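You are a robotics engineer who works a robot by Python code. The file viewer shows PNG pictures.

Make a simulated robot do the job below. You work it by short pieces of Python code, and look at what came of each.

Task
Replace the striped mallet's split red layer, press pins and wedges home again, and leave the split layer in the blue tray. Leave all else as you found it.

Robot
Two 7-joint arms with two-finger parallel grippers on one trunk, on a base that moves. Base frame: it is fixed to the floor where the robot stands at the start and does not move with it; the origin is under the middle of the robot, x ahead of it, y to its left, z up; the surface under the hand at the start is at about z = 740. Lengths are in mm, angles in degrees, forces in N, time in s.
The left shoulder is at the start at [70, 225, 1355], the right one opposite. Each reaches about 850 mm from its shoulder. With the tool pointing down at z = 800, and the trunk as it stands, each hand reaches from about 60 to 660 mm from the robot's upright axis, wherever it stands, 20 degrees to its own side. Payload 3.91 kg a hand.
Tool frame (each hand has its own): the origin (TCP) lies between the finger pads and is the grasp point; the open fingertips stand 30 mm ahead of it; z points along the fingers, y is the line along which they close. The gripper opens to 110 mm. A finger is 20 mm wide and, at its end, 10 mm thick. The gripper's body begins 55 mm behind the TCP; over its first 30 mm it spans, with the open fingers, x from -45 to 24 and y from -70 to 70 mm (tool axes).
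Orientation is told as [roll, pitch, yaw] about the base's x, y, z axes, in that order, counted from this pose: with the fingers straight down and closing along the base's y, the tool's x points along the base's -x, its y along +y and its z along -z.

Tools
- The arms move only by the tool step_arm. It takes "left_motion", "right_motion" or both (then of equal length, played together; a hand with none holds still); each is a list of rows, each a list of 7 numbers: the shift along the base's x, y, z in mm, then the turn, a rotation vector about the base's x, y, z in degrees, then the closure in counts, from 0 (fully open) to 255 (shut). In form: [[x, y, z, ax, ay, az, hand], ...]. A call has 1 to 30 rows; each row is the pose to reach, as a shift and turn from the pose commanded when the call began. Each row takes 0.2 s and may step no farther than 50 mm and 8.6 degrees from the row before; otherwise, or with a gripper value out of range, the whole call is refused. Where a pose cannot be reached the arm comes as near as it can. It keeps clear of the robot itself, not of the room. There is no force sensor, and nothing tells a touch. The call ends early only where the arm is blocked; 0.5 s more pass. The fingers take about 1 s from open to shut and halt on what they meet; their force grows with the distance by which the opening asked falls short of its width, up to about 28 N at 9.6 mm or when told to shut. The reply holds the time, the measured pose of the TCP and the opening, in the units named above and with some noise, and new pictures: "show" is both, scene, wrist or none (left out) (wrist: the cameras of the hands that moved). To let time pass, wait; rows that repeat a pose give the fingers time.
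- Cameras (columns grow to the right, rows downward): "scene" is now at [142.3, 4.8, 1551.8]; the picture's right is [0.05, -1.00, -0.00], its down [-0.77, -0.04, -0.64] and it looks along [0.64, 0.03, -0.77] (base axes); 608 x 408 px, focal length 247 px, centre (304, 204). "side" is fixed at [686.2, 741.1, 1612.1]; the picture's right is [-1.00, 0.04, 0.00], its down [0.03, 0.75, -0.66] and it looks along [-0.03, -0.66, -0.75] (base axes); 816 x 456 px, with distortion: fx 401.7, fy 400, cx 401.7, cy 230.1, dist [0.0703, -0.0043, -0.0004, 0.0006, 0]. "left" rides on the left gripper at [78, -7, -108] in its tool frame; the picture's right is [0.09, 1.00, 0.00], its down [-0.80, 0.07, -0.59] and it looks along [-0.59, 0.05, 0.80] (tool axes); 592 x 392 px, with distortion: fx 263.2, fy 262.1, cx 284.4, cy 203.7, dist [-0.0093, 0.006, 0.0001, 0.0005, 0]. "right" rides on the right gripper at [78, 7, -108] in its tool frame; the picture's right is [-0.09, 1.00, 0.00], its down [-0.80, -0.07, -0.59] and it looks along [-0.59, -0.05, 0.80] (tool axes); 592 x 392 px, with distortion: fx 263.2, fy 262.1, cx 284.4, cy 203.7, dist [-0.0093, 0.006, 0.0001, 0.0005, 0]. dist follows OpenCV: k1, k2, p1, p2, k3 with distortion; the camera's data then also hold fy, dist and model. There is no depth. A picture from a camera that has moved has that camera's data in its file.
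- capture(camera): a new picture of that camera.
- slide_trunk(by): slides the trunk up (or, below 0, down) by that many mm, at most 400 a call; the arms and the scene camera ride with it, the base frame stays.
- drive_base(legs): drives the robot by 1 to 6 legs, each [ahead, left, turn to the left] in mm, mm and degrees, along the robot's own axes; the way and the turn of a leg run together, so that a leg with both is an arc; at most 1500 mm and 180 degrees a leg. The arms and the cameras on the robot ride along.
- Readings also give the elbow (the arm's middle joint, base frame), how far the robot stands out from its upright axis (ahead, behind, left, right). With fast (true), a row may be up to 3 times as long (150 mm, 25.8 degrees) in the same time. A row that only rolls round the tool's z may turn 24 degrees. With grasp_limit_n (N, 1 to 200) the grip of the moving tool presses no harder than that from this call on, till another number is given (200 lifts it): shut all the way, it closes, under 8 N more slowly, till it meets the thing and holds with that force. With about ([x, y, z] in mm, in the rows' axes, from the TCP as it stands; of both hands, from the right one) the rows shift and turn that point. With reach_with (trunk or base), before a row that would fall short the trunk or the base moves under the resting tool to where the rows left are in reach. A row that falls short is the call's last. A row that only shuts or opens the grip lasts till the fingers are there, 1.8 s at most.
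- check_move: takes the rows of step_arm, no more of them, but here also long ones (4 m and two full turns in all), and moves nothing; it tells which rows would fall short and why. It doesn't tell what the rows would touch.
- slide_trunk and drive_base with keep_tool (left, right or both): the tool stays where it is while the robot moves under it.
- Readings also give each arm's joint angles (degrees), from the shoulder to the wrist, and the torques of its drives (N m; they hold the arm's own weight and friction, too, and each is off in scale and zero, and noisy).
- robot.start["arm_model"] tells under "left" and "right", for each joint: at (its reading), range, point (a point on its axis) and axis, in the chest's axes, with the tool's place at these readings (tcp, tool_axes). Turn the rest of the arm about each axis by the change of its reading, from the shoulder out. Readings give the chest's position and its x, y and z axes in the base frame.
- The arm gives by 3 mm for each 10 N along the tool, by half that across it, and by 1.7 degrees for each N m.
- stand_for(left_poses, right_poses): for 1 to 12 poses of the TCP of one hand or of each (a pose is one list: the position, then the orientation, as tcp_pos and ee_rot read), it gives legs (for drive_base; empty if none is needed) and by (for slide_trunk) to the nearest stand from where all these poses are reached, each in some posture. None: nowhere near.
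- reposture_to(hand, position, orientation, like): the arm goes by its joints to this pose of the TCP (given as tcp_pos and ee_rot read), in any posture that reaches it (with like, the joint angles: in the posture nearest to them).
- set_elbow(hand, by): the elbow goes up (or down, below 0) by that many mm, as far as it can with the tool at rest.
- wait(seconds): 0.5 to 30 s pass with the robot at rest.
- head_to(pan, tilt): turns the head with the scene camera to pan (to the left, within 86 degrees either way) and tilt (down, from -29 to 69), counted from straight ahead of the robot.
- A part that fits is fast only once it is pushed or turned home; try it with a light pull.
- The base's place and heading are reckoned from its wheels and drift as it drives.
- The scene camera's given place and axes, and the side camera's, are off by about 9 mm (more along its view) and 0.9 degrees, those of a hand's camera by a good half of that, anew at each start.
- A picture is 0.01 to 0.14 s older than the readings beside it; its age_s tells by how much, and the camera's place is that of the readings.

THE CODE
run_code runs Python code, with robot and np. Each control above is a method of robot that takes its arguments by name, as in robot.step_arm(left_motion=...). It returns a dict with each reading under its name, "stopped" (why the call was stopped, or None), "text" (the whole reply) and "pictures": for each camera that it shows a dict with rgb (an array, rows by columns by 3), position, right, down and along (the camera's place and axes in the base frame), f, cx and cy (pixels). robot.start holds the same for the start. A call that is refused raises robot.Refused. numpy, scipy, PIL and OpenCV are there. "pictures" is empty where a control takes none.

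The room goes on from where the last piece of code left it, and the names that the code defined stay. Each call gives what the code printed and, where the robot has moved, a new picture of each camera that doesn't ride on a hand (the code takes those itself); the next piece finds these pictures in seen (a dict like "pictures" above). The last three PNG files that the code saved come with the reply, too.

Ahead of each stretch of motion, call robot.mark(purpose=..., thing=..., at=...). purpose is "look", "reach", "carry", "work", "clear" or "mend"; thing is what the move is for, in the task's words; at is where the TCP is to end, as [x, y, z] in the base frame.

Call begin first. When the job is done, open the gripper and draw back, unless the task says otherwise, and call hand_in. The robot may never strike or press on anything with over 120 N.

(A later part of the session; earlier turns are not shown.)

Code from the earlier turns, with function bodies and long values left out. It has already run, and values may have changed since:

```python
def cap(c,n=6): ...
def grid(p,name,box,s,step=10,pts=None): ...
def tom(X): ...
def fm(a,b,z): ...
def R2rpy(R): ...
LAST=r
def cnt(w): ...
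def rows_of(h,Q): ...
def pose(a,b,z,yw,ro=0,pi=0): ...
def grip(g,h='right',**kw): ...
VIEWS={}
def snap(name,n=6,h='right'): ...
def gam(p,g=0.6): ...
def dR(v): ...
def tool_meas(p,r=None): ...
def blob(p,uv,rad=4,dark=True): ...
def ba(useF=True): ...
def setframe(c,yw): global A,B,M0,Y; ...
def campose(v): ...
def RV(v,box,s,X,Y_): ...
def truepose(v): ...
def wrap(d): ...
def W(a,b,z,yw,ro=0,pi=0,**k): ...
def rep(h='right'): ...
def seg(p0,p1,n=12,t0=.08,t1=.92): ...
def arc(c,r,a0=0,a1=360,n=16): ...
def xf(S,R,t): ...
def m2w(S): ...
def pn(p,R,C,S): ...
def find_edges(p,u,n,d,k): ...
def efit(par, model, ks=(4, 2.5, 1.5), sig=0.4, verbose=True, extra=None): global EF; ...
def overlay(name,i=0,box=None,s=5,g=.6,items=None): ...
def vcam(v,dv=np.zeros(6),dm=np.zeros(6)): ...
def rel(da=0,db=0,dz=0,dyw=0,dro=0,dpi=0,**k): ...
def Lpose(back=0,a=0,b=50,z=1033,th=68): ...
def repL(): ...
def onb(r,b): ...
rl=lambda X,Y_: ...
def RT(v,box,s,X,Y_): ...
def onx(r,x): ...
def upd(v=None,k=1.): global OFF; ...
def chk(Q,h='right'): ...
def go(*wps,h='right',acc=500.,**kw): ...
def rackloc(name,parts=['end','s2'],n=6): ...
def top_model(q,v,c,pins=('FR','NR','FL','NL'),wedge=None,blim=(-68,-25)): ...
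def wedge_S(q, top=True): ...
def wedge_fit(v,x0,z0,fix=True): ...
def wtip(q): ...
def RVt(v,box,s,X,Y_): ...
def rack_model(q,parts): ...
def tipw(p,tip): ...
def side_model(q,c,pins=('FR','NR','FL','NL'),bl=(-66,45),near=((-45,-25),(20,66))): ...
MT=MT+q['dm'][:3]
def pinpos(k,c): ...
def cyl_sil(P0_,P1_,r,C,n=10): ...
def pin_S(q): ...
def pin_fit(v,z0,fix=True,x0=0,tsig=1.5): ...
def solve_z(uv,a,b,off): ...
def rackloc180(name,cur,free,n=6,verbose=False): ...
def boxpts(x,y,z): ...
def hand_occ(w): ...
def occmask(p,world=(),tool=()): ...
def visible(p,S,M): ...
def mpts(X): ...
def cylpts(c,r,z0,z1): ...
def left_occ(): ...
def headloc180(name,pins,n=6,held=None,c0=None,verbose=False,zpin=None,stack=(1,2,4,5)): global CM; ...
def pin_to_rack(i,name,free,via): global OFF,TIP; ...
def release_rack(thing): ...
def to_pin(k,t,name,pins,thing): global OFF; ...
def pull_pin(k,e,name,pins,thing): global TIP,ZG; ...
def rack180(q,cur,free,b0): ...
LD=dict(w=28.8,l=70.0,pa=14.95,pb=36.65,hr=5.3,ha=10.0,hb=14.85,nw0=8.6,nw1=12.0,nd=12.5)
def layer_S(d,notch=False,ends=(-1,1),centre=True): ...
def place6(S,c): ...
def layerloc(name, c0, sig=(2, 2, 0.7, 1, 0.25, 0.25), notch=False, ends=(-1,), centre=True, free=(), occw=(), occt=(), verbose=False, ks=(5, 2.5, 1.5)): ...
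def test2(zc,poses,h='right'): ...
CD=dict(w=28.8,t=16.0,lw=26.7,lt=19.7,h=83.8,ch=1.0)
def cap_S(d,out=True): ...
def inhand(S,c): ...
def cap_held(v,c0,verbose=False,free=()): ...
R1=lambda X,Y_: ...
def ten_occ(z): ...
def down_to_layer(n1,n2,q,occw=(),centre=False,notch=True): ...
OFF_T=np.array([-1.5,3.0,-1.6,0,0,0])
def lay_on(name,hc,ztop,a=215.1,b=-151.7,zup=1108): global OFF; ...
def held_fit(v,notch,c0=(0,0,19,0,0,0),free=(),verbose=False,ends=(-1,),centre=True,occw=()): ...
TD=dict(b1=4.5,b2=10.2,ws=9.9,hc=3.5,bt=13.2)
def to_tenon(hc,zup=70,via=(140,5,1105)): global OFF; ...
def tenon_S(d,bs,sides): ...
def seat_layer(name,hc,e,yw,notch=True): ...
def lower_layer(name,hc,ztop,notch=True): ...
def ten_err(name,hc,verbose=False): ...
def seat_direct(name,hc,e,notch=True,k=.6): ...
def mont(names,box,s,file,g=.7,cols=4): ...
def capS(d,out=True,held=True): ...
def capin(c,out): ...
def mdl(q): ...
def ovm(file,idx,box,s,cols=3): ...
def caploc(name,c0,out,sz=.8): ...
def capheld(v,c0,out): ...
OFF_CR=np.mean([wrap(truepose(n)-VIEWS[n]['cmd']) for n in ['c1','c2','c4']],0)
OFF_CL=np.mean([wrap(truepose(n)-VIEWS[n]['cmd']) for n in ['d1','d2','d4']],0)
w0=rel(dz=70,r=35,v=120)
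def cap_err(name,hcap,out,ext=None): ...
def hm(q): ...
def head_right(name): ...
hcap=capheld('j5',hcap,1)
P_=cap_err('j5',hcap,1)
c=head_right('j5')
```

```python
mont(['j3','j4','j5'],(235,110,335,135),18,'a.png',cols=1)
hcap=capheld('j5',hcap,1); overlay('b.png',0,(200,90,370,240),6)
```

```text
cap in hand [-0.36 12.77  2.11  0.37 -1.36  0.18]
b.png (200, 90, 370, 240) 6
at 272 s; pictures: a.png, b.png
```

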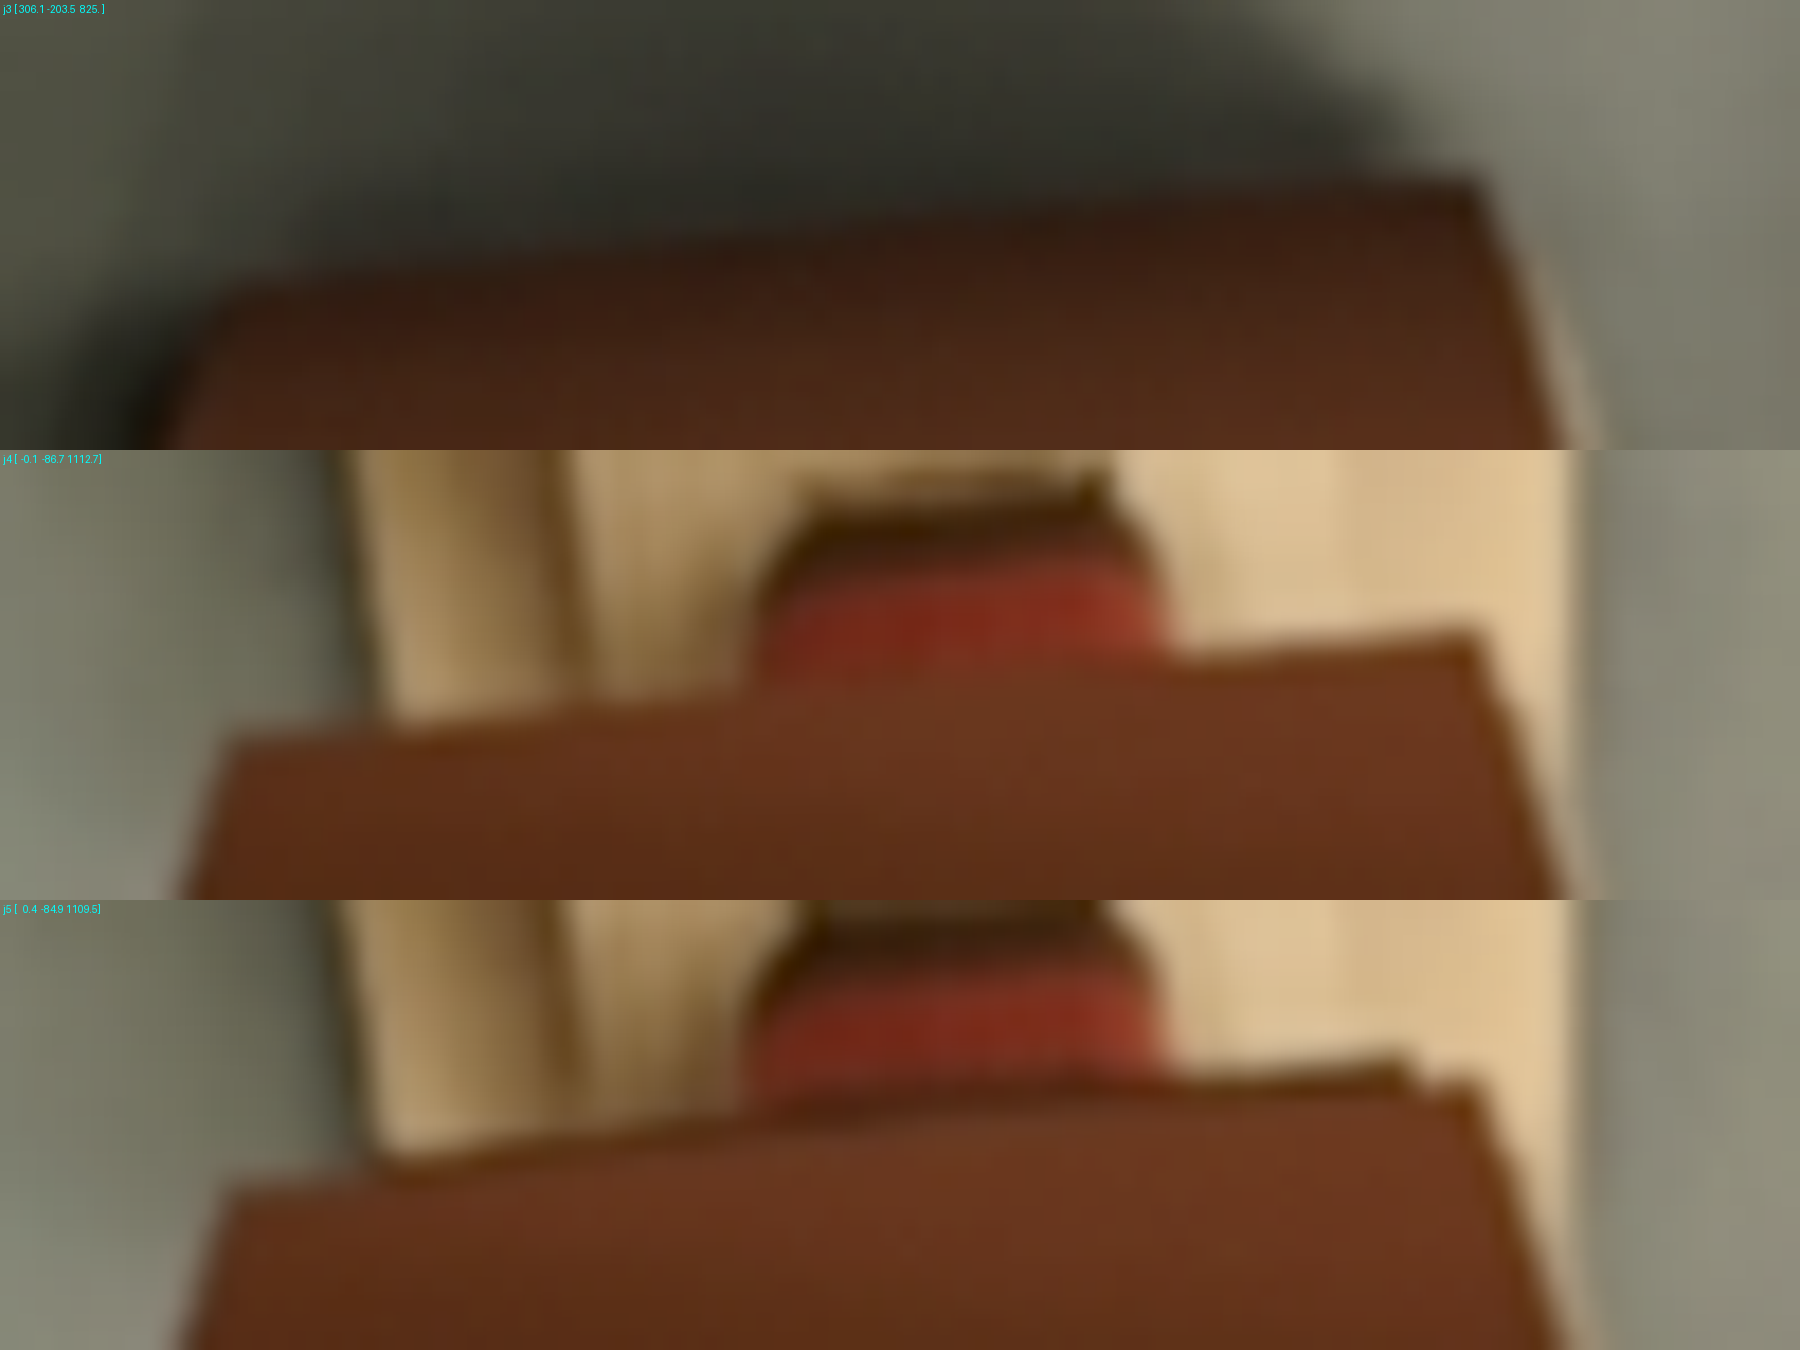

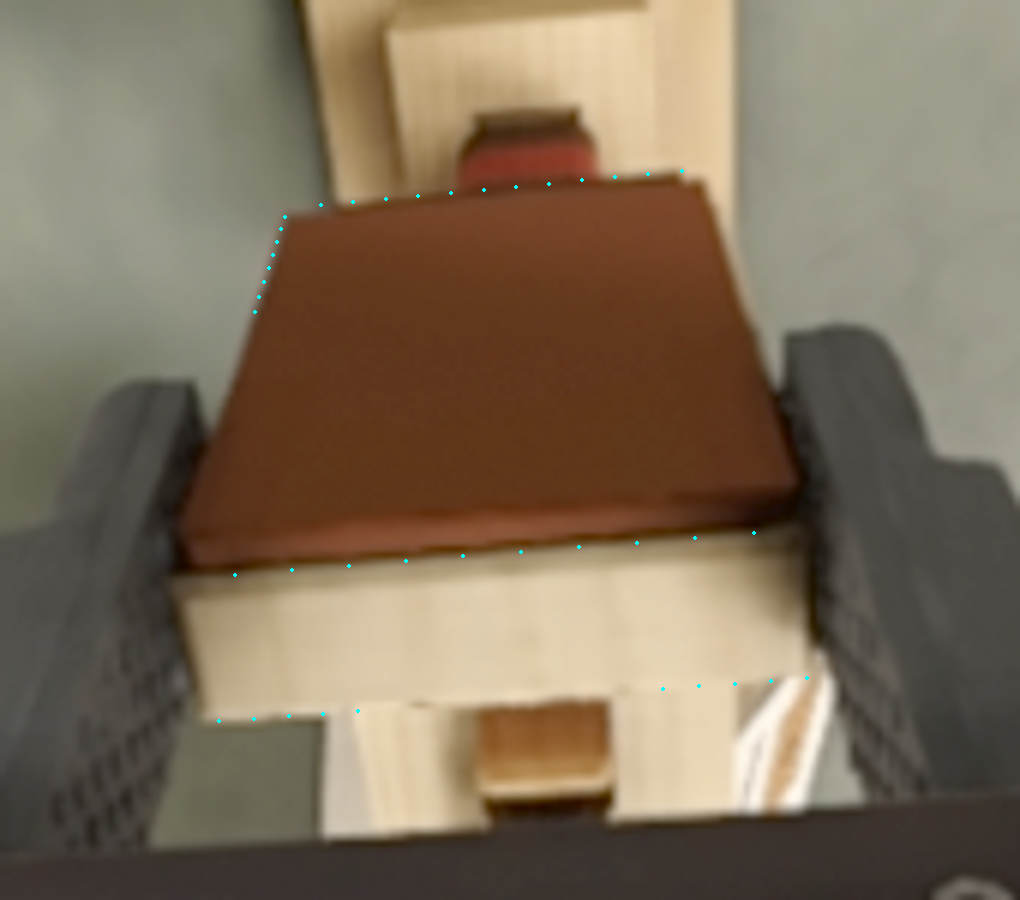

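```python
hcap=np.array([-.13,12.7,1.95,.2,-.61,.02]); P_=cap_err('j5',hcap,1)
def hm(q):
    c=np.r_[q['c'],0.1,0,0]
    S=np.vstack([seg((-25,-69.9,-70),(-12,-69.9,-70),5),seg((14,-69.9,-70),(26,-69.9,-70),5)])
    return [(*vcam('j5'),m2w(place6(S,c)))]
qq=efit(dict(c=([.4,-.3,1035.8],[.1,1,.1])),hm,ks=(1.5,1.5)); overlay('a.png',0,(235,110,335,135),14)
print(MT)
```

```text
tool [   0.42  -84.87 1109.46] cap top [   0.29  -72.16 1107.59] tongue root bottom [   0.17  -72.43 1038.57] yaw 0.21
  c [   0.4    -1.22 1035.8 ] +- [0.1  0.14 0.1 ]
  n [(10, 10)] med px [0.08]
a.png (235, 110, 335, 135) 14
[  75.79    9.5  -114.06]
at 272 s; pictures: a.png
```

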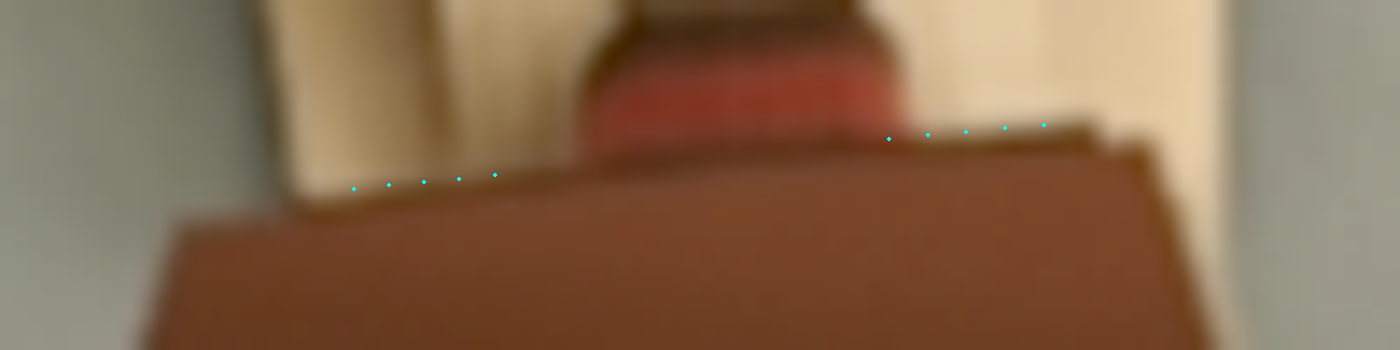

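```python
go(rel(da=.25,db=.7,dz=-2,v=12),rel(da=.25,db=.7,dz=-11,v=12))
snap('j6',8); h2=capheld('j6',hcap,1); P_=cap_err('j6',hcap,1); overlay('a.png',0,(200,90,370,240),6)
grid(gam(cap('left',6),.8),'b.png',(230,60,340,200),6)
```

```text
t 273.4 aim [   0.95  -83.2  1099.5 ] meas [   2.06  -84.26 1098.1 ] rot [ 0.  -0.5] 90.2 open 57.4 tq [10.32, -1.06, 5.28, -6.0, 0.05, -0.04, 0.08]
cap in hand [-0.11 12.79  2.03  0.2  -0.61 -0.01]
tool [   1.35  -83.71 1097.92] cap top [   1.19  -70.99 1096.08] tongue root bottom [   1.12  -71.08 1027.06] yaw 0.34
a.png (200, 90, 370, 240) 6
at 273 s; pictures: scene, side, a.png, b.png
```

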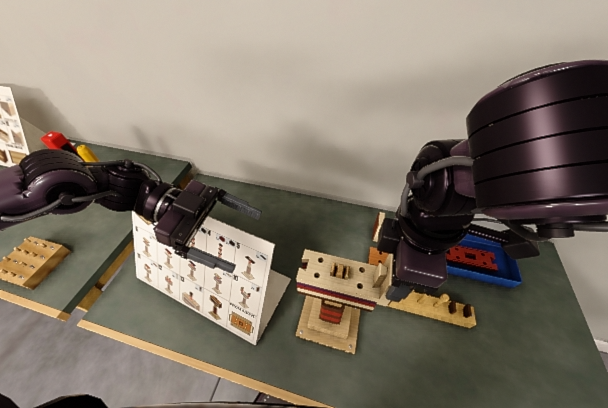

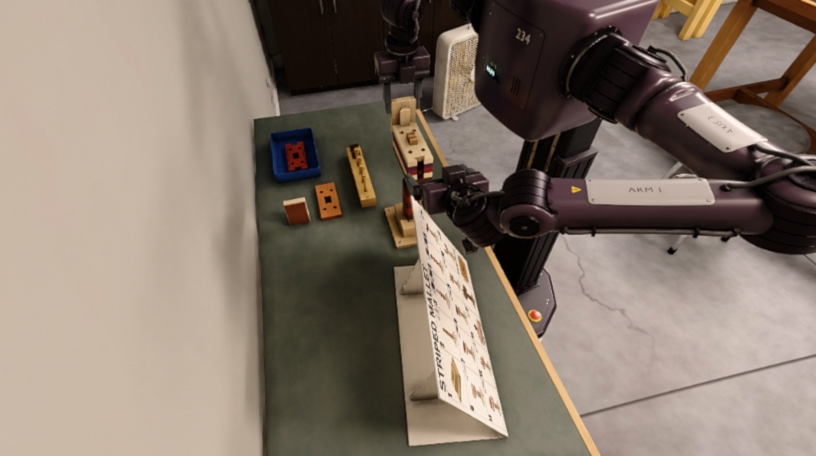

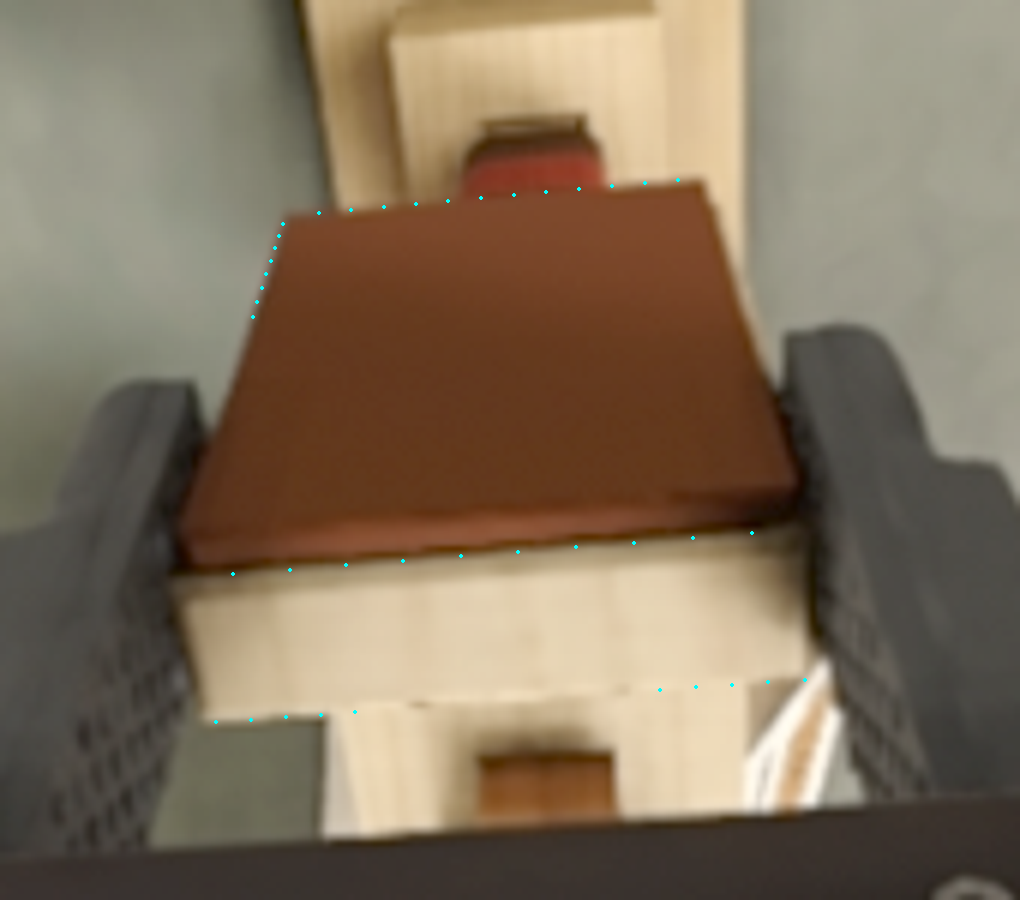

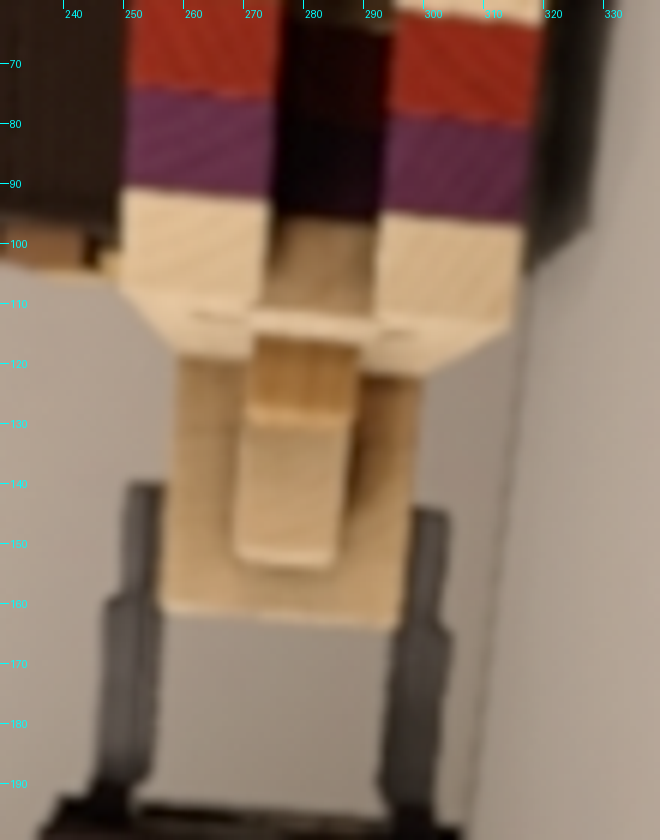

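```python
go(rel(da=-.5,db=-.5,dz=-10,v=20),rel(da=-.5,db=-.5,dz=-42,v=28),rel(da=-.5,db=-.5,dz=-47.5,v=12))
snap('j7',8); h2=capheld('j7',hcap,1); P_=cap_err('j7',h2,1); overlay('a.png',0,(200,90,370,240),6)
grid(gam(cap('left',6),.8),'b.png',(230,10,340,170),6)
```

```text
t 275.7 aim [   0.45  -83.7  1052.  ] meas [   0.35  -84.61 1051.4 ] rot [-0.1 -0.6] 90.2 open 57.4 tq [10.21, -0.97, 4.86, -4.13, 0.21, -0.07, 0.12]
cap in hand [-0.05 12.85  2.2   0.19 -0.61 -0.07]
tool [   0.1   -83.98 1051.5 ] cap top [   0.01  -71.11 1049.45] tongue root bottom [  0.19 -71.06 980.42] yaw 0.34
a.png (200, 90, 370, 240) 6
at 276 s; pictures: scene, side, a.png, b.png
```

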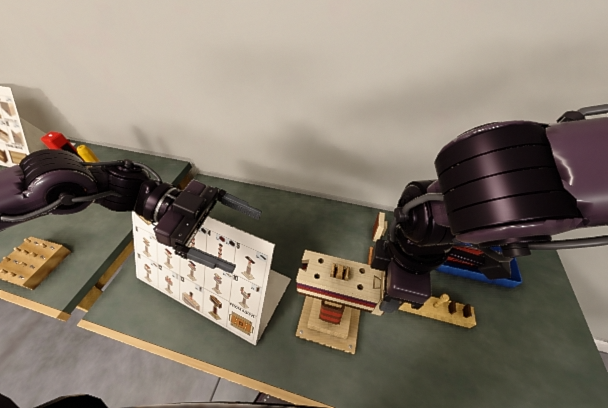

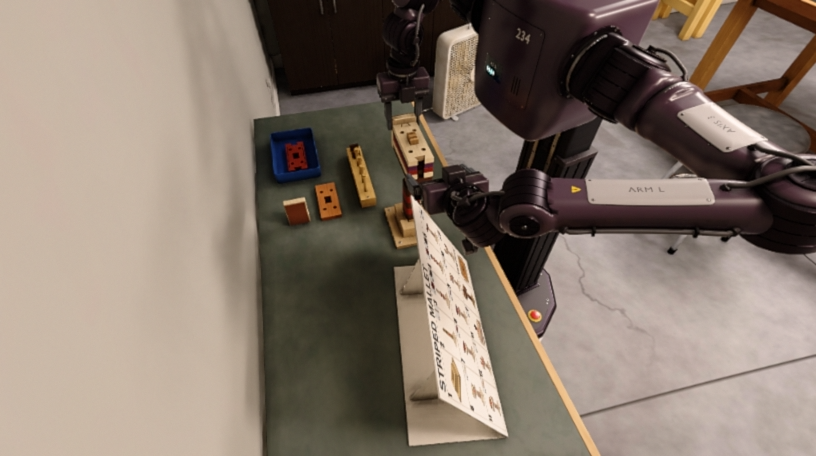

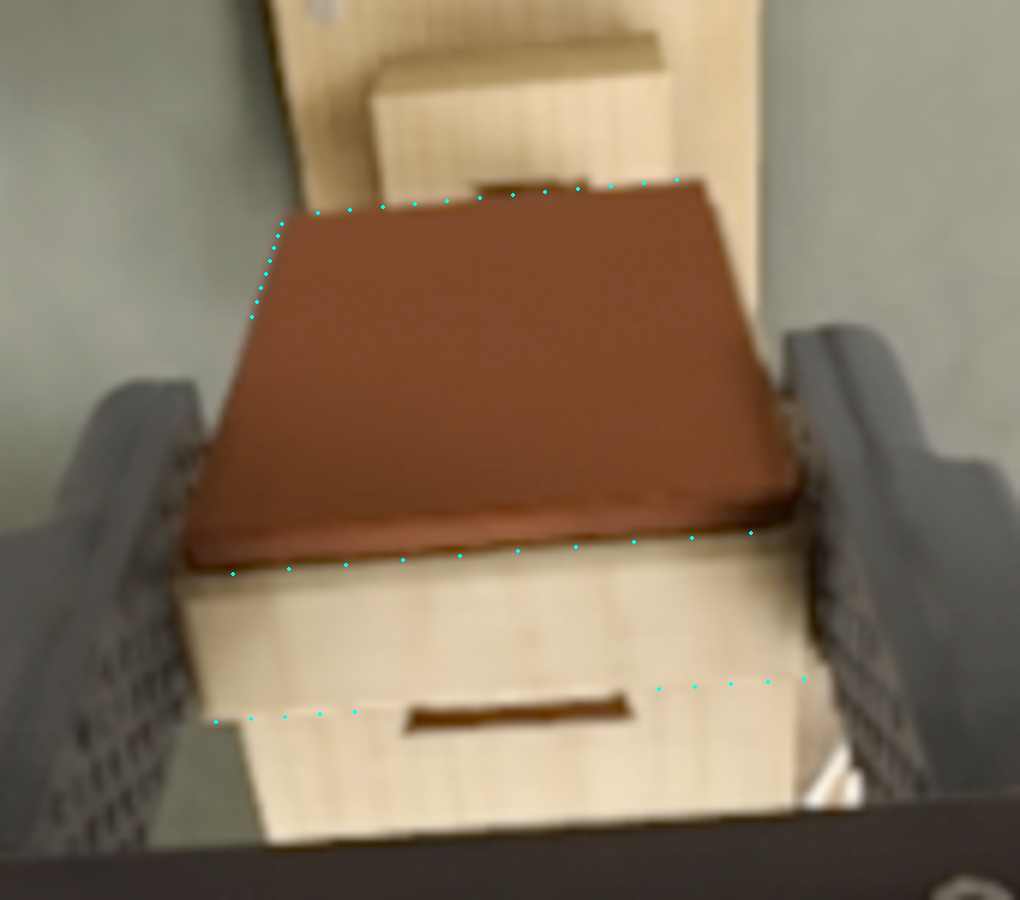

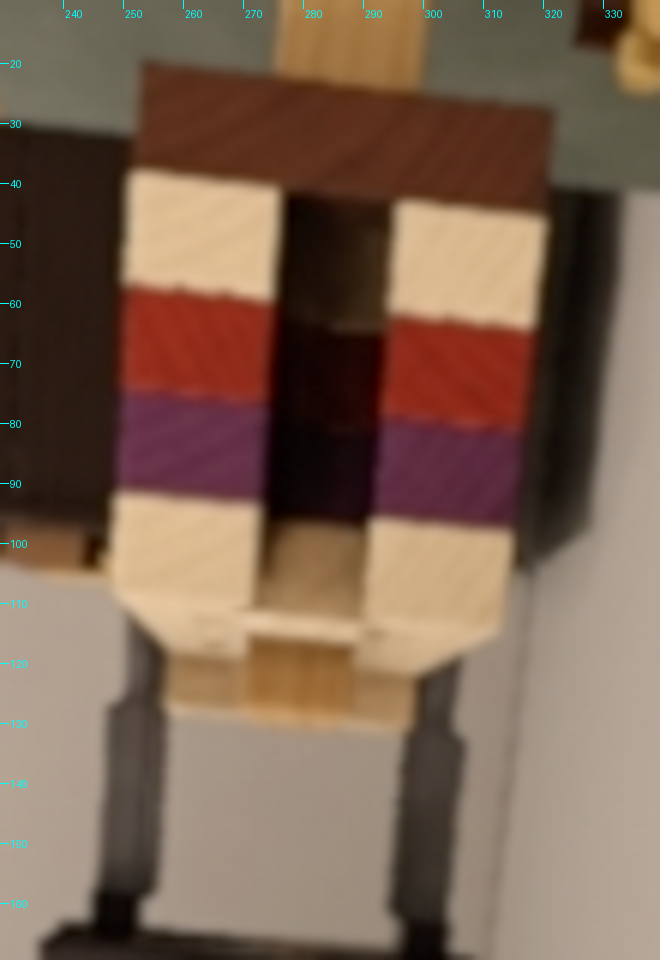

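```python
robot.mark(purpose='clear',thing='right end cap',at=list(fm(0,-84,1100)))
grip(cnt(78)); snap('j8',6); mont(['c2','j8'],(200,90,370,240),5,'b.png',cols=2)
robot.mark(purpose='reach',thing='left end cap',at=list(fm(305.4,-91.3,824)))
w0=rel(dz=52,r=15,v=120); OFF=OFF_T.copy()
go(w0,W(150,-85,1100,90,r=80),W(305.2,-91.8,925,90,r=40),W(305.2,-91.8,850,90,v=100))
snap('l1',8); c=caploc('l1',[305.4,-104.6,822.6,.3,0,0],0,sz=.5); overlay('a.png',0,(200,60,370,220),5)
```

```text
t 276.6 aim [   0.45  -83.7  1052.  ] meas [   0.53  -84.75 1050.9 ] rot [ 0.  -0.5] 90.2 open 78.6 tq [10.34, 0.19, 4.43, -4.39, -0.08, 0.01, 0.09]
t 280.3 aim [305.2 -91.8 850. ] meas [305.11 -91.34 848.  ] rot [-0.1  0. ] 90.0 open 78.6 tq [21.22, 1.27, 5.47, -3.6, -0.02, -0.05, 0.06]
cap [ 305.36 -105.74  823.4     0.24   -0.12   -0.04] tool [305.4  -90.76 847.7 ] [ 0.06 -0.08 90.07]
a.png (200, 60, 370, 220) 5
at 280 s; pictures: scene, side, b.png, a.png
```

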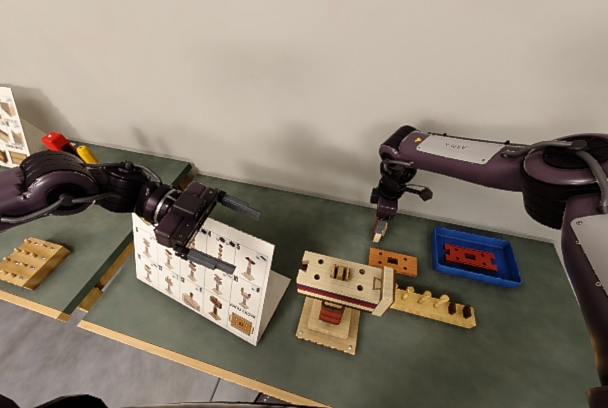

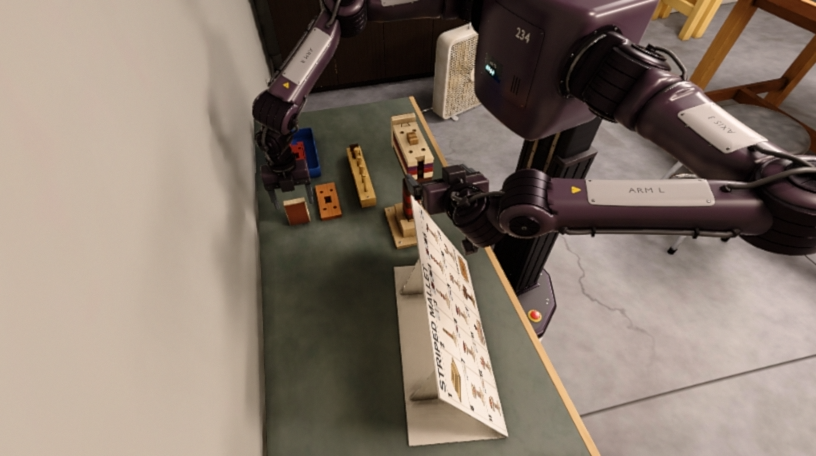

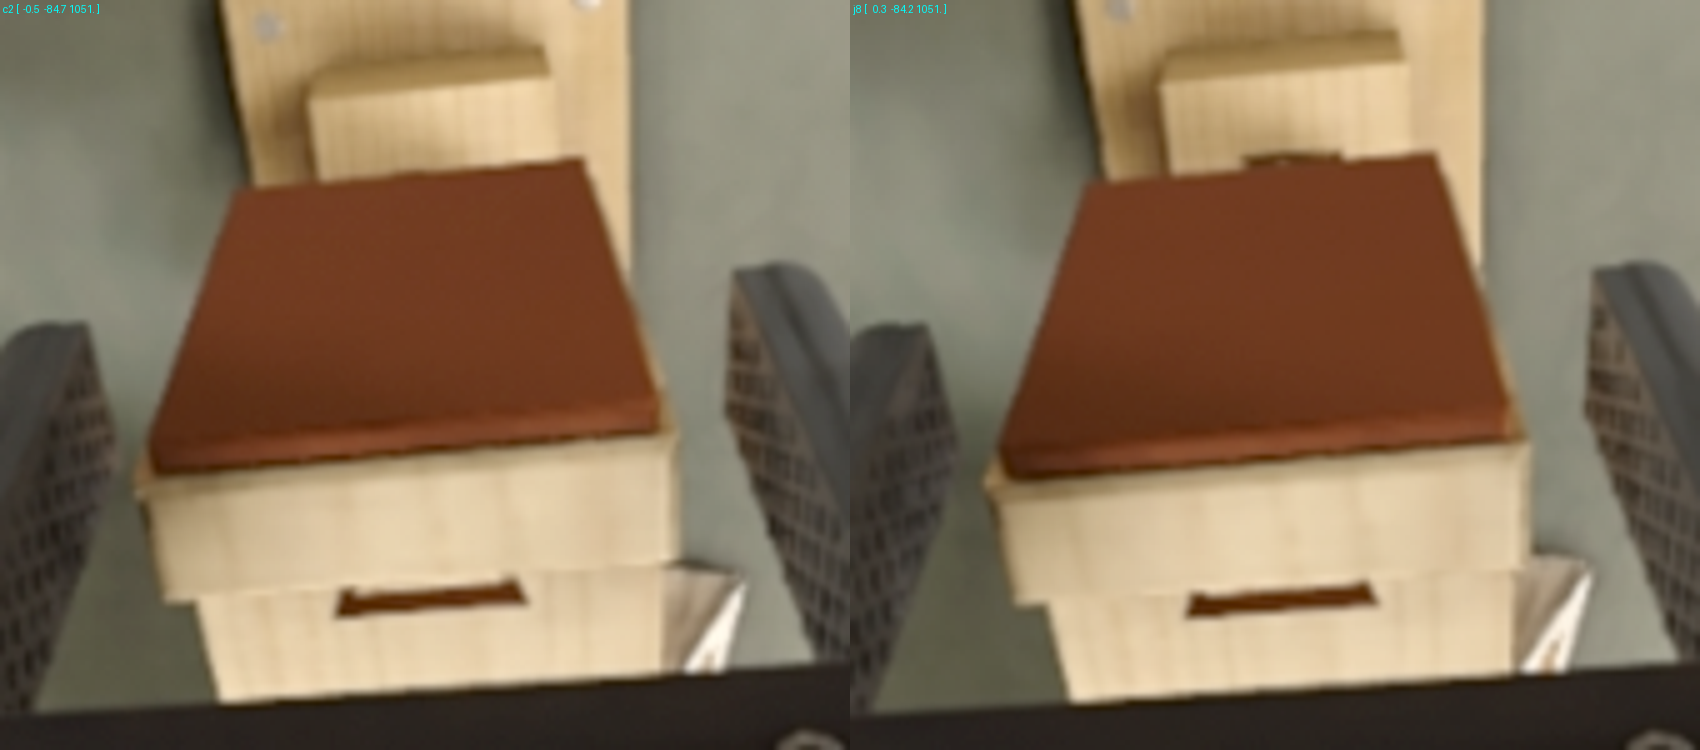

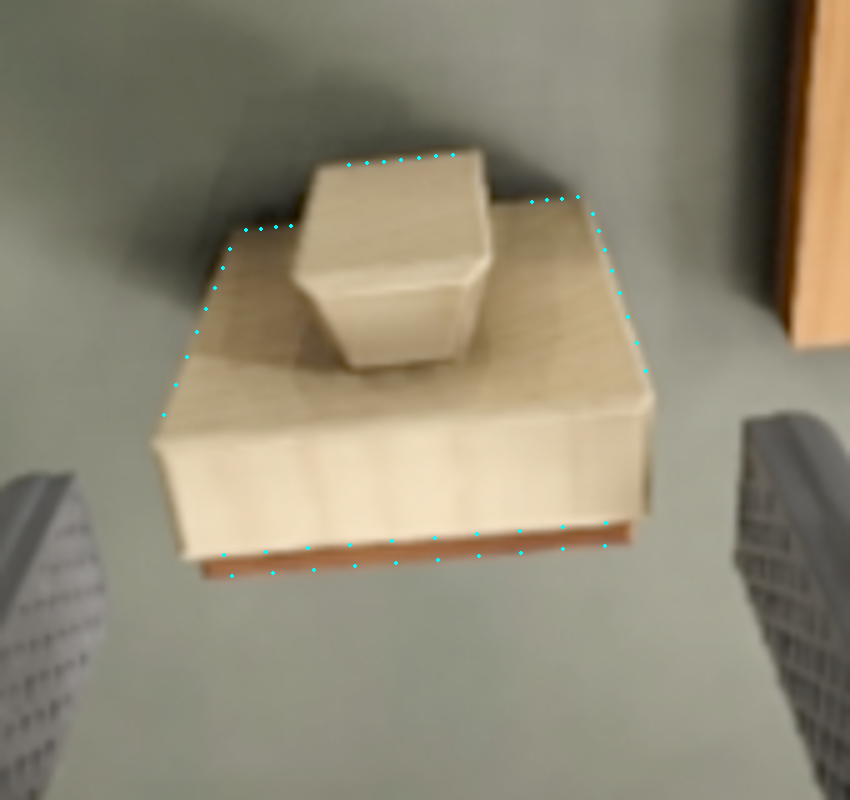

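```python
t=tom(truepose('l1')[:3])
go(rel(da=0,db=-1.2,dz=c[2]+1.5-t[2],v=50))
snap('l2',8); c=caploc('l2',c,0,sz=.5); t=tom(truepose('l2')[:3]); print(c[:3]-t)
assert abs(c[0]-t[0])<2.2 and 12<t[1]-c[1]<15.5
grip(255)
snap('l3',8); hcap=capheld('l3',[0,c[1]-t[1],t[2]-c[2],.1,0,0],0)
assert 56<LAST['right_opening']<58.5
robot.mark(purpose='carry',thing='left end cap (into its dovetail groove)',at=list(fm(0,84,1051.5)))
w0=rel(dz=70,r=35,v=120); OFF=OFF_CL.copy()
bt=-.3+70.16+2.2-hcap[1]
go(w0,W(170,30,1142,90,r=80),W(0.2,bt+.8,1142,90,r=15),W(0.2,bt,1112,90,v=40))
snap('l4',8); hcap=capheld('l4',hcap,0); overlay('a.png',0,(200,20,370,220),5); P_=cap_err('l4',hcap,0)
grid(gam(cap('left',6),.8),'b.png',(230,60,340,240),5)
```

```text
t 281.3 aim [305.2 -93.  827.2] meas [305.13 -92.67 826.3 ] rot [0. 0.] 90.1 open 78.6 tq [21.08, 1.58, 4.86, -3.51, 0.0, -0.06, 0.11]
cap [ 304.75 -105.08  823.89    0.35   -0.12   -0.09] tool [305.46 -92.26 826.36] [ 0.07 -0.09 90.17]
[ -0.7  -12.82  -2.47]
t 282.7 aim [305.2 -93.  827.2] meas [304.92 -92.73 826.7 ] rot [-0.3  0.1] 90.2 open 57.6 tq [21.65, 0.59, 4.75, -3.37, -0.06, -0.01, 0.12]
cap in hand [  0.05 -13.15   1.96   0.11   0.14  -0.21]
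t 287.0 aim [   0.2    85.21 1112.  ] meas [   0.3    86.41 1110.  ] rot [0.1 0.2] 90.0 open 57.6 tq [12.64, 5.32, 5.28, -5.87, 0.03, -0.03, -0.03]
cap in hand [  0.19 -13.19   1.91   0.11   0.5   -0.36]
a.png (200, 20, 370, 220) 5
tool [   0.05   86.66 1110.59] cap top [   0.25   73.46 1108.72] tongue root bottom [   0.47   73.88 1039.7 ] yaw 0.17
at 287 s; pictures: scene, side, a.png, b.png
```

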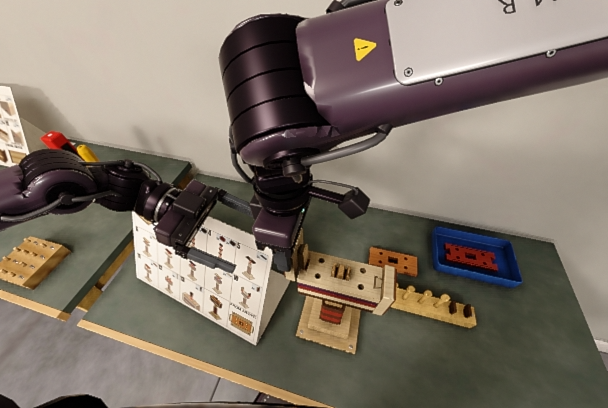

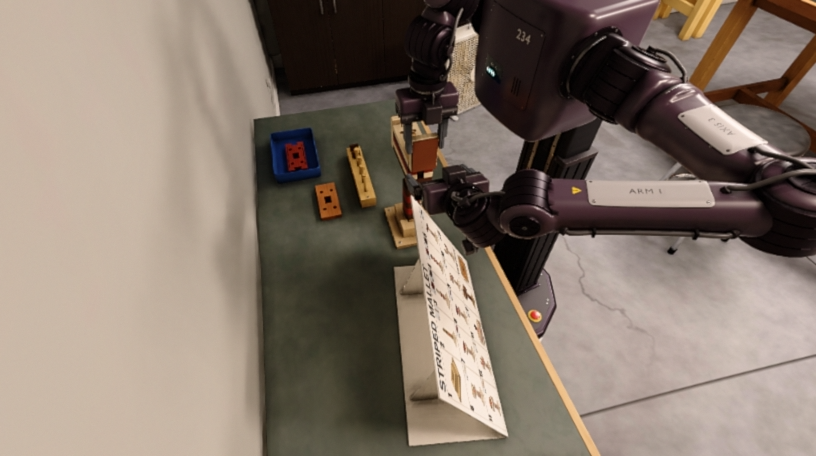

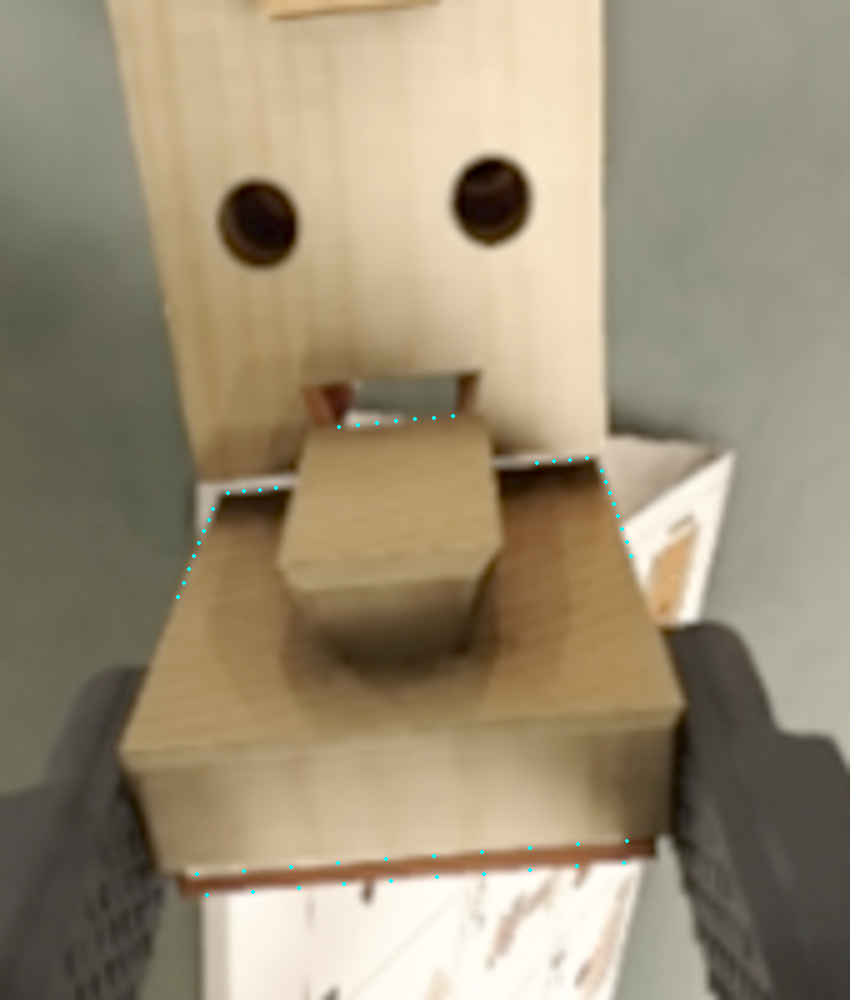

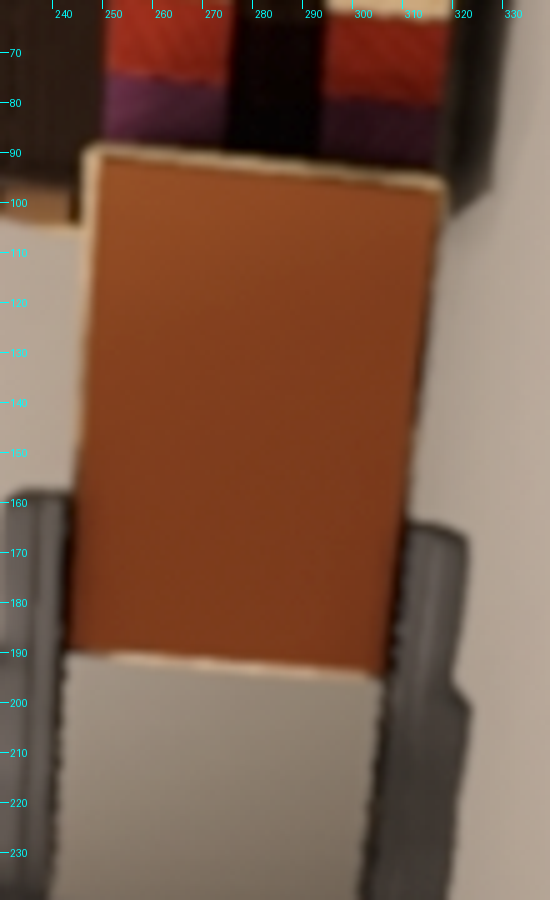

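```python
def head_left(name):
    w,l=LD['w'],LD['l']
    S=np.vstack([seg((s_*w,5,0),(s_*w,62,0),14) for s_ in(1,-1)]+[arc((sa*LD['pa'],LD['pb'],0),LD['hr'],0,360,14) for sa in(1,-1)]+[seg((-8,l-13,0),(8,l-13,0),6)])
    c=efit(dict(c=([.2,-.4,1035.9,.1],[1,1.5,.3,.5])),lambda q:[(*vcam(name),m2w(place6(S,np.r_[q['c'],0,0])))],ks=(3,2,1.5),verbose=False)['c']; print('head',c); return c
c=head_left('l4'); overlay('a.png',0,(200,0,370,140),6)
print('a err',P_[1][0]-(c[0]-np.radians(c[3])*65),'gap',P_[1][1]-c[1]-70.16,'height',P_[1][2]-c[2], truepose('l4')[3:])
```

```text
head [   0.52    0.15 1036.21   -0.23]
a.png (200, 0, 370, 140) 6
a err -0.30936582122207007 gap 3.5724948003189496 height 3.49254669910988 [  0.17   0.15 102.16]
at 287 s; pictures: a.png
```

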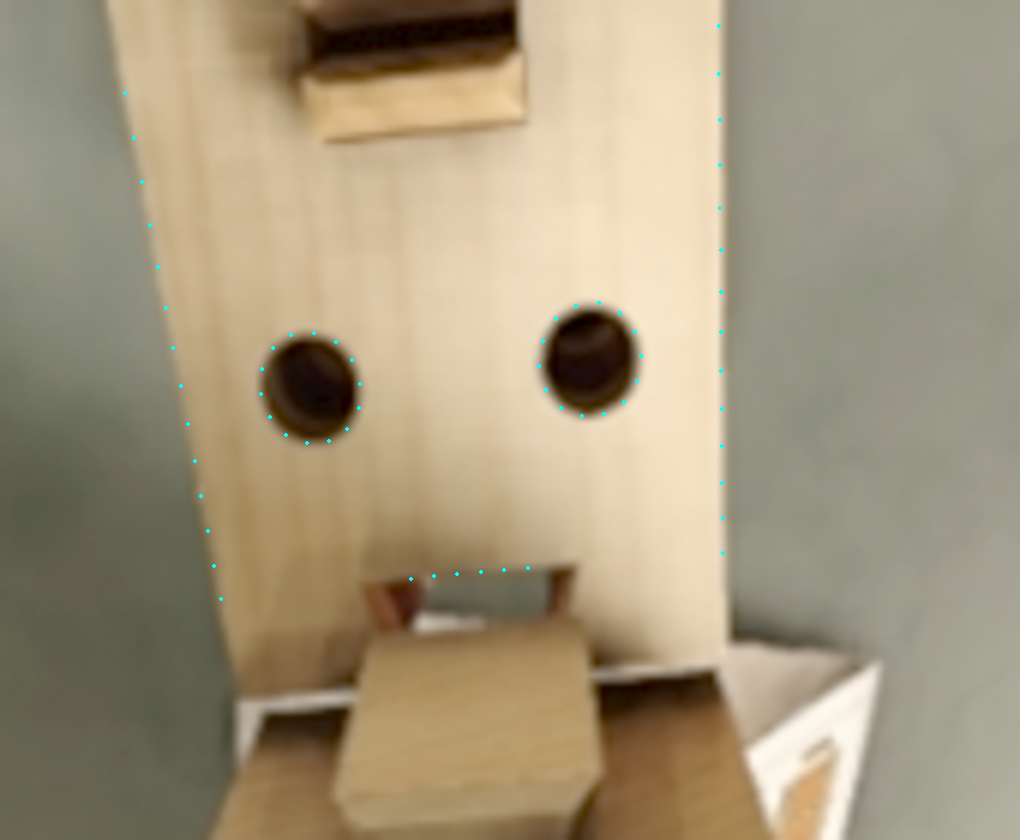

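```python
go(rel(da=.2,db=-2.7,dz=-1,dpi=.2,dyw=-.2,v=15))
snap('l5',8); P_=cap_err('l5',hcap,0); c=head_left('l5')
ea=P_[1][0]-(c[0]-np.radians(c[3])*65); gap=P_[1][1]-c[1]-70.16; hh=P_[1][2]-c[2]; print(ea,gap,hh)
if abs(ea)<1.3 and gap<2.2:
    da=-.6*ea; db=-.6*(gap-.7)
    go(rel(da=da,db=db,dz=-max(hh-.6,.5),v=12),rel(da=da,db=db,dz=-hh-8.5,v=12))
    snap('l6',8); h2=capheld('l6',hcap,0); P_=cap_err('l6',hcap,0); c=head_left('l6')
    grid(gam(VIEWS['l6'],.7),'a.png',(200,20,370,220),5)
else: grid(gam(VIEWS['l5'],.7),'a.png',(200,20,370,220),5)
```

```text
t 287.6 aim [   0.4    82.51 1111.  ] meas [   0.5    82.58 1111.1 ] rot [0.1 0.1] 90.0 open 57.6 tq [13.24, 5.02, 5.47, -6.01, -0.11, 0.15, 0.0]
tool [   0.63   82.89 1110.86] cap top [   0.83   69.7  1108.96] tongue root bottom [   1.09   70.23 1039.94] yaw 0.18
head [   0.54   -0.02 1036.23    0.  ]
0.5522434178692445 0.08875171645520652 3.7132944745480927
t 289.1 aim [   0.07   82.88 1098.79] meas [  -1.61   82.72 1097.  ] rot [0.1 0.2] 90.1 open 57.6 tq [12.91, 4.66, 5.41, -5.69, 0.0, -0.05, 0.12]
cap in hand [  0.22 -12.91   2.13   0.19  -0.06  -0.45]
tool [  -0.95   82.83 1097.19] cap top [  -0.73   69.63 1095.32] tongue root bottom [  -0.47   70.06 1026.3 ] yaw 0.25
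head [  -0.4    -0.16 1035.93    0.12]
at 289 s; pictures: scene, side, a.png
```

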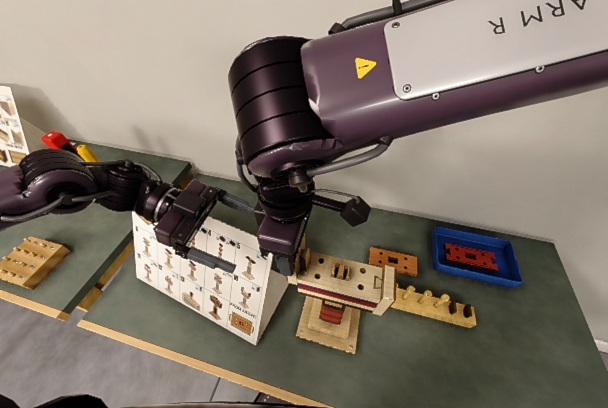

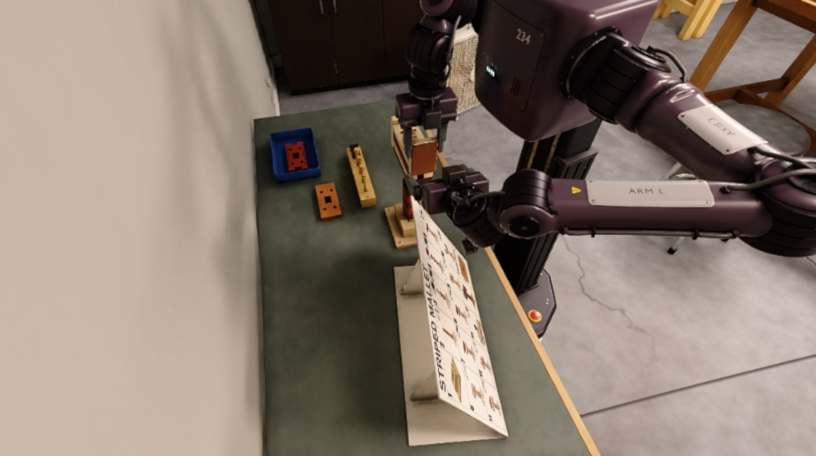

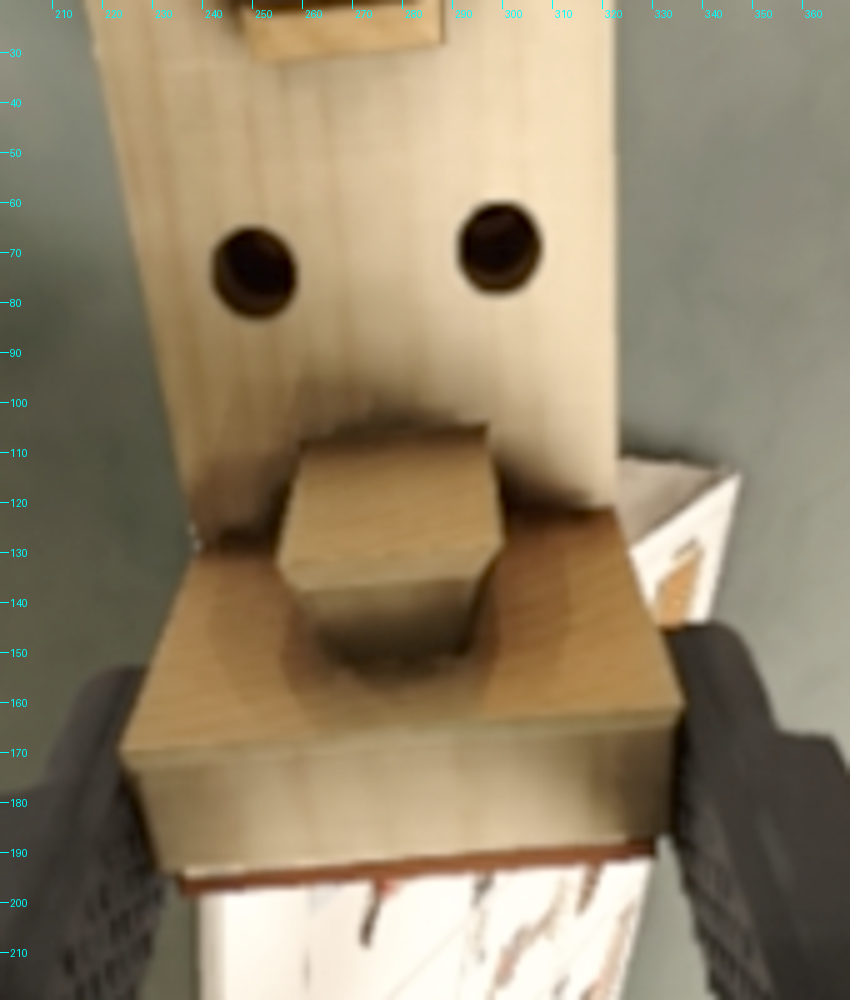

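```python
go(rel(da=.5,db=.9,dz=-10,v=20),rel(da=.5,db=.9,dz=-41,v=28),rel(da=.5,db=.9,dz=-46.8,v=12))
snap('l7',8); P_=cap_err('l7',hcap,0); c=head_left('l7')
mont(['d3','l7'],(200,20,370,220),4.5,'a.png',cols=2)
grid(gam(cap('left',6),.8),'b.png',(230,0,340,170),5)
```

```text
t 291.5 aim [   0.57   83.78 1051.99] meas [  -0.34   84.39 1052.7 ] rot [0.1 0.3] 90.1 open 57.6 tq [12.71, 4.5, 4.69, -4.85, -0.11, 0.0, 0.0]
tool [  -0.49   84.84 1052.98] cap top [  -0.27   71.64 1051.13] tongue root bottom [ -0.06  71.96 982.11] yaw 0.24
head [  -0.37    1.68 1036.03    0.  ]
at 291 s; pictures: scene, side, a.png, b.png
```

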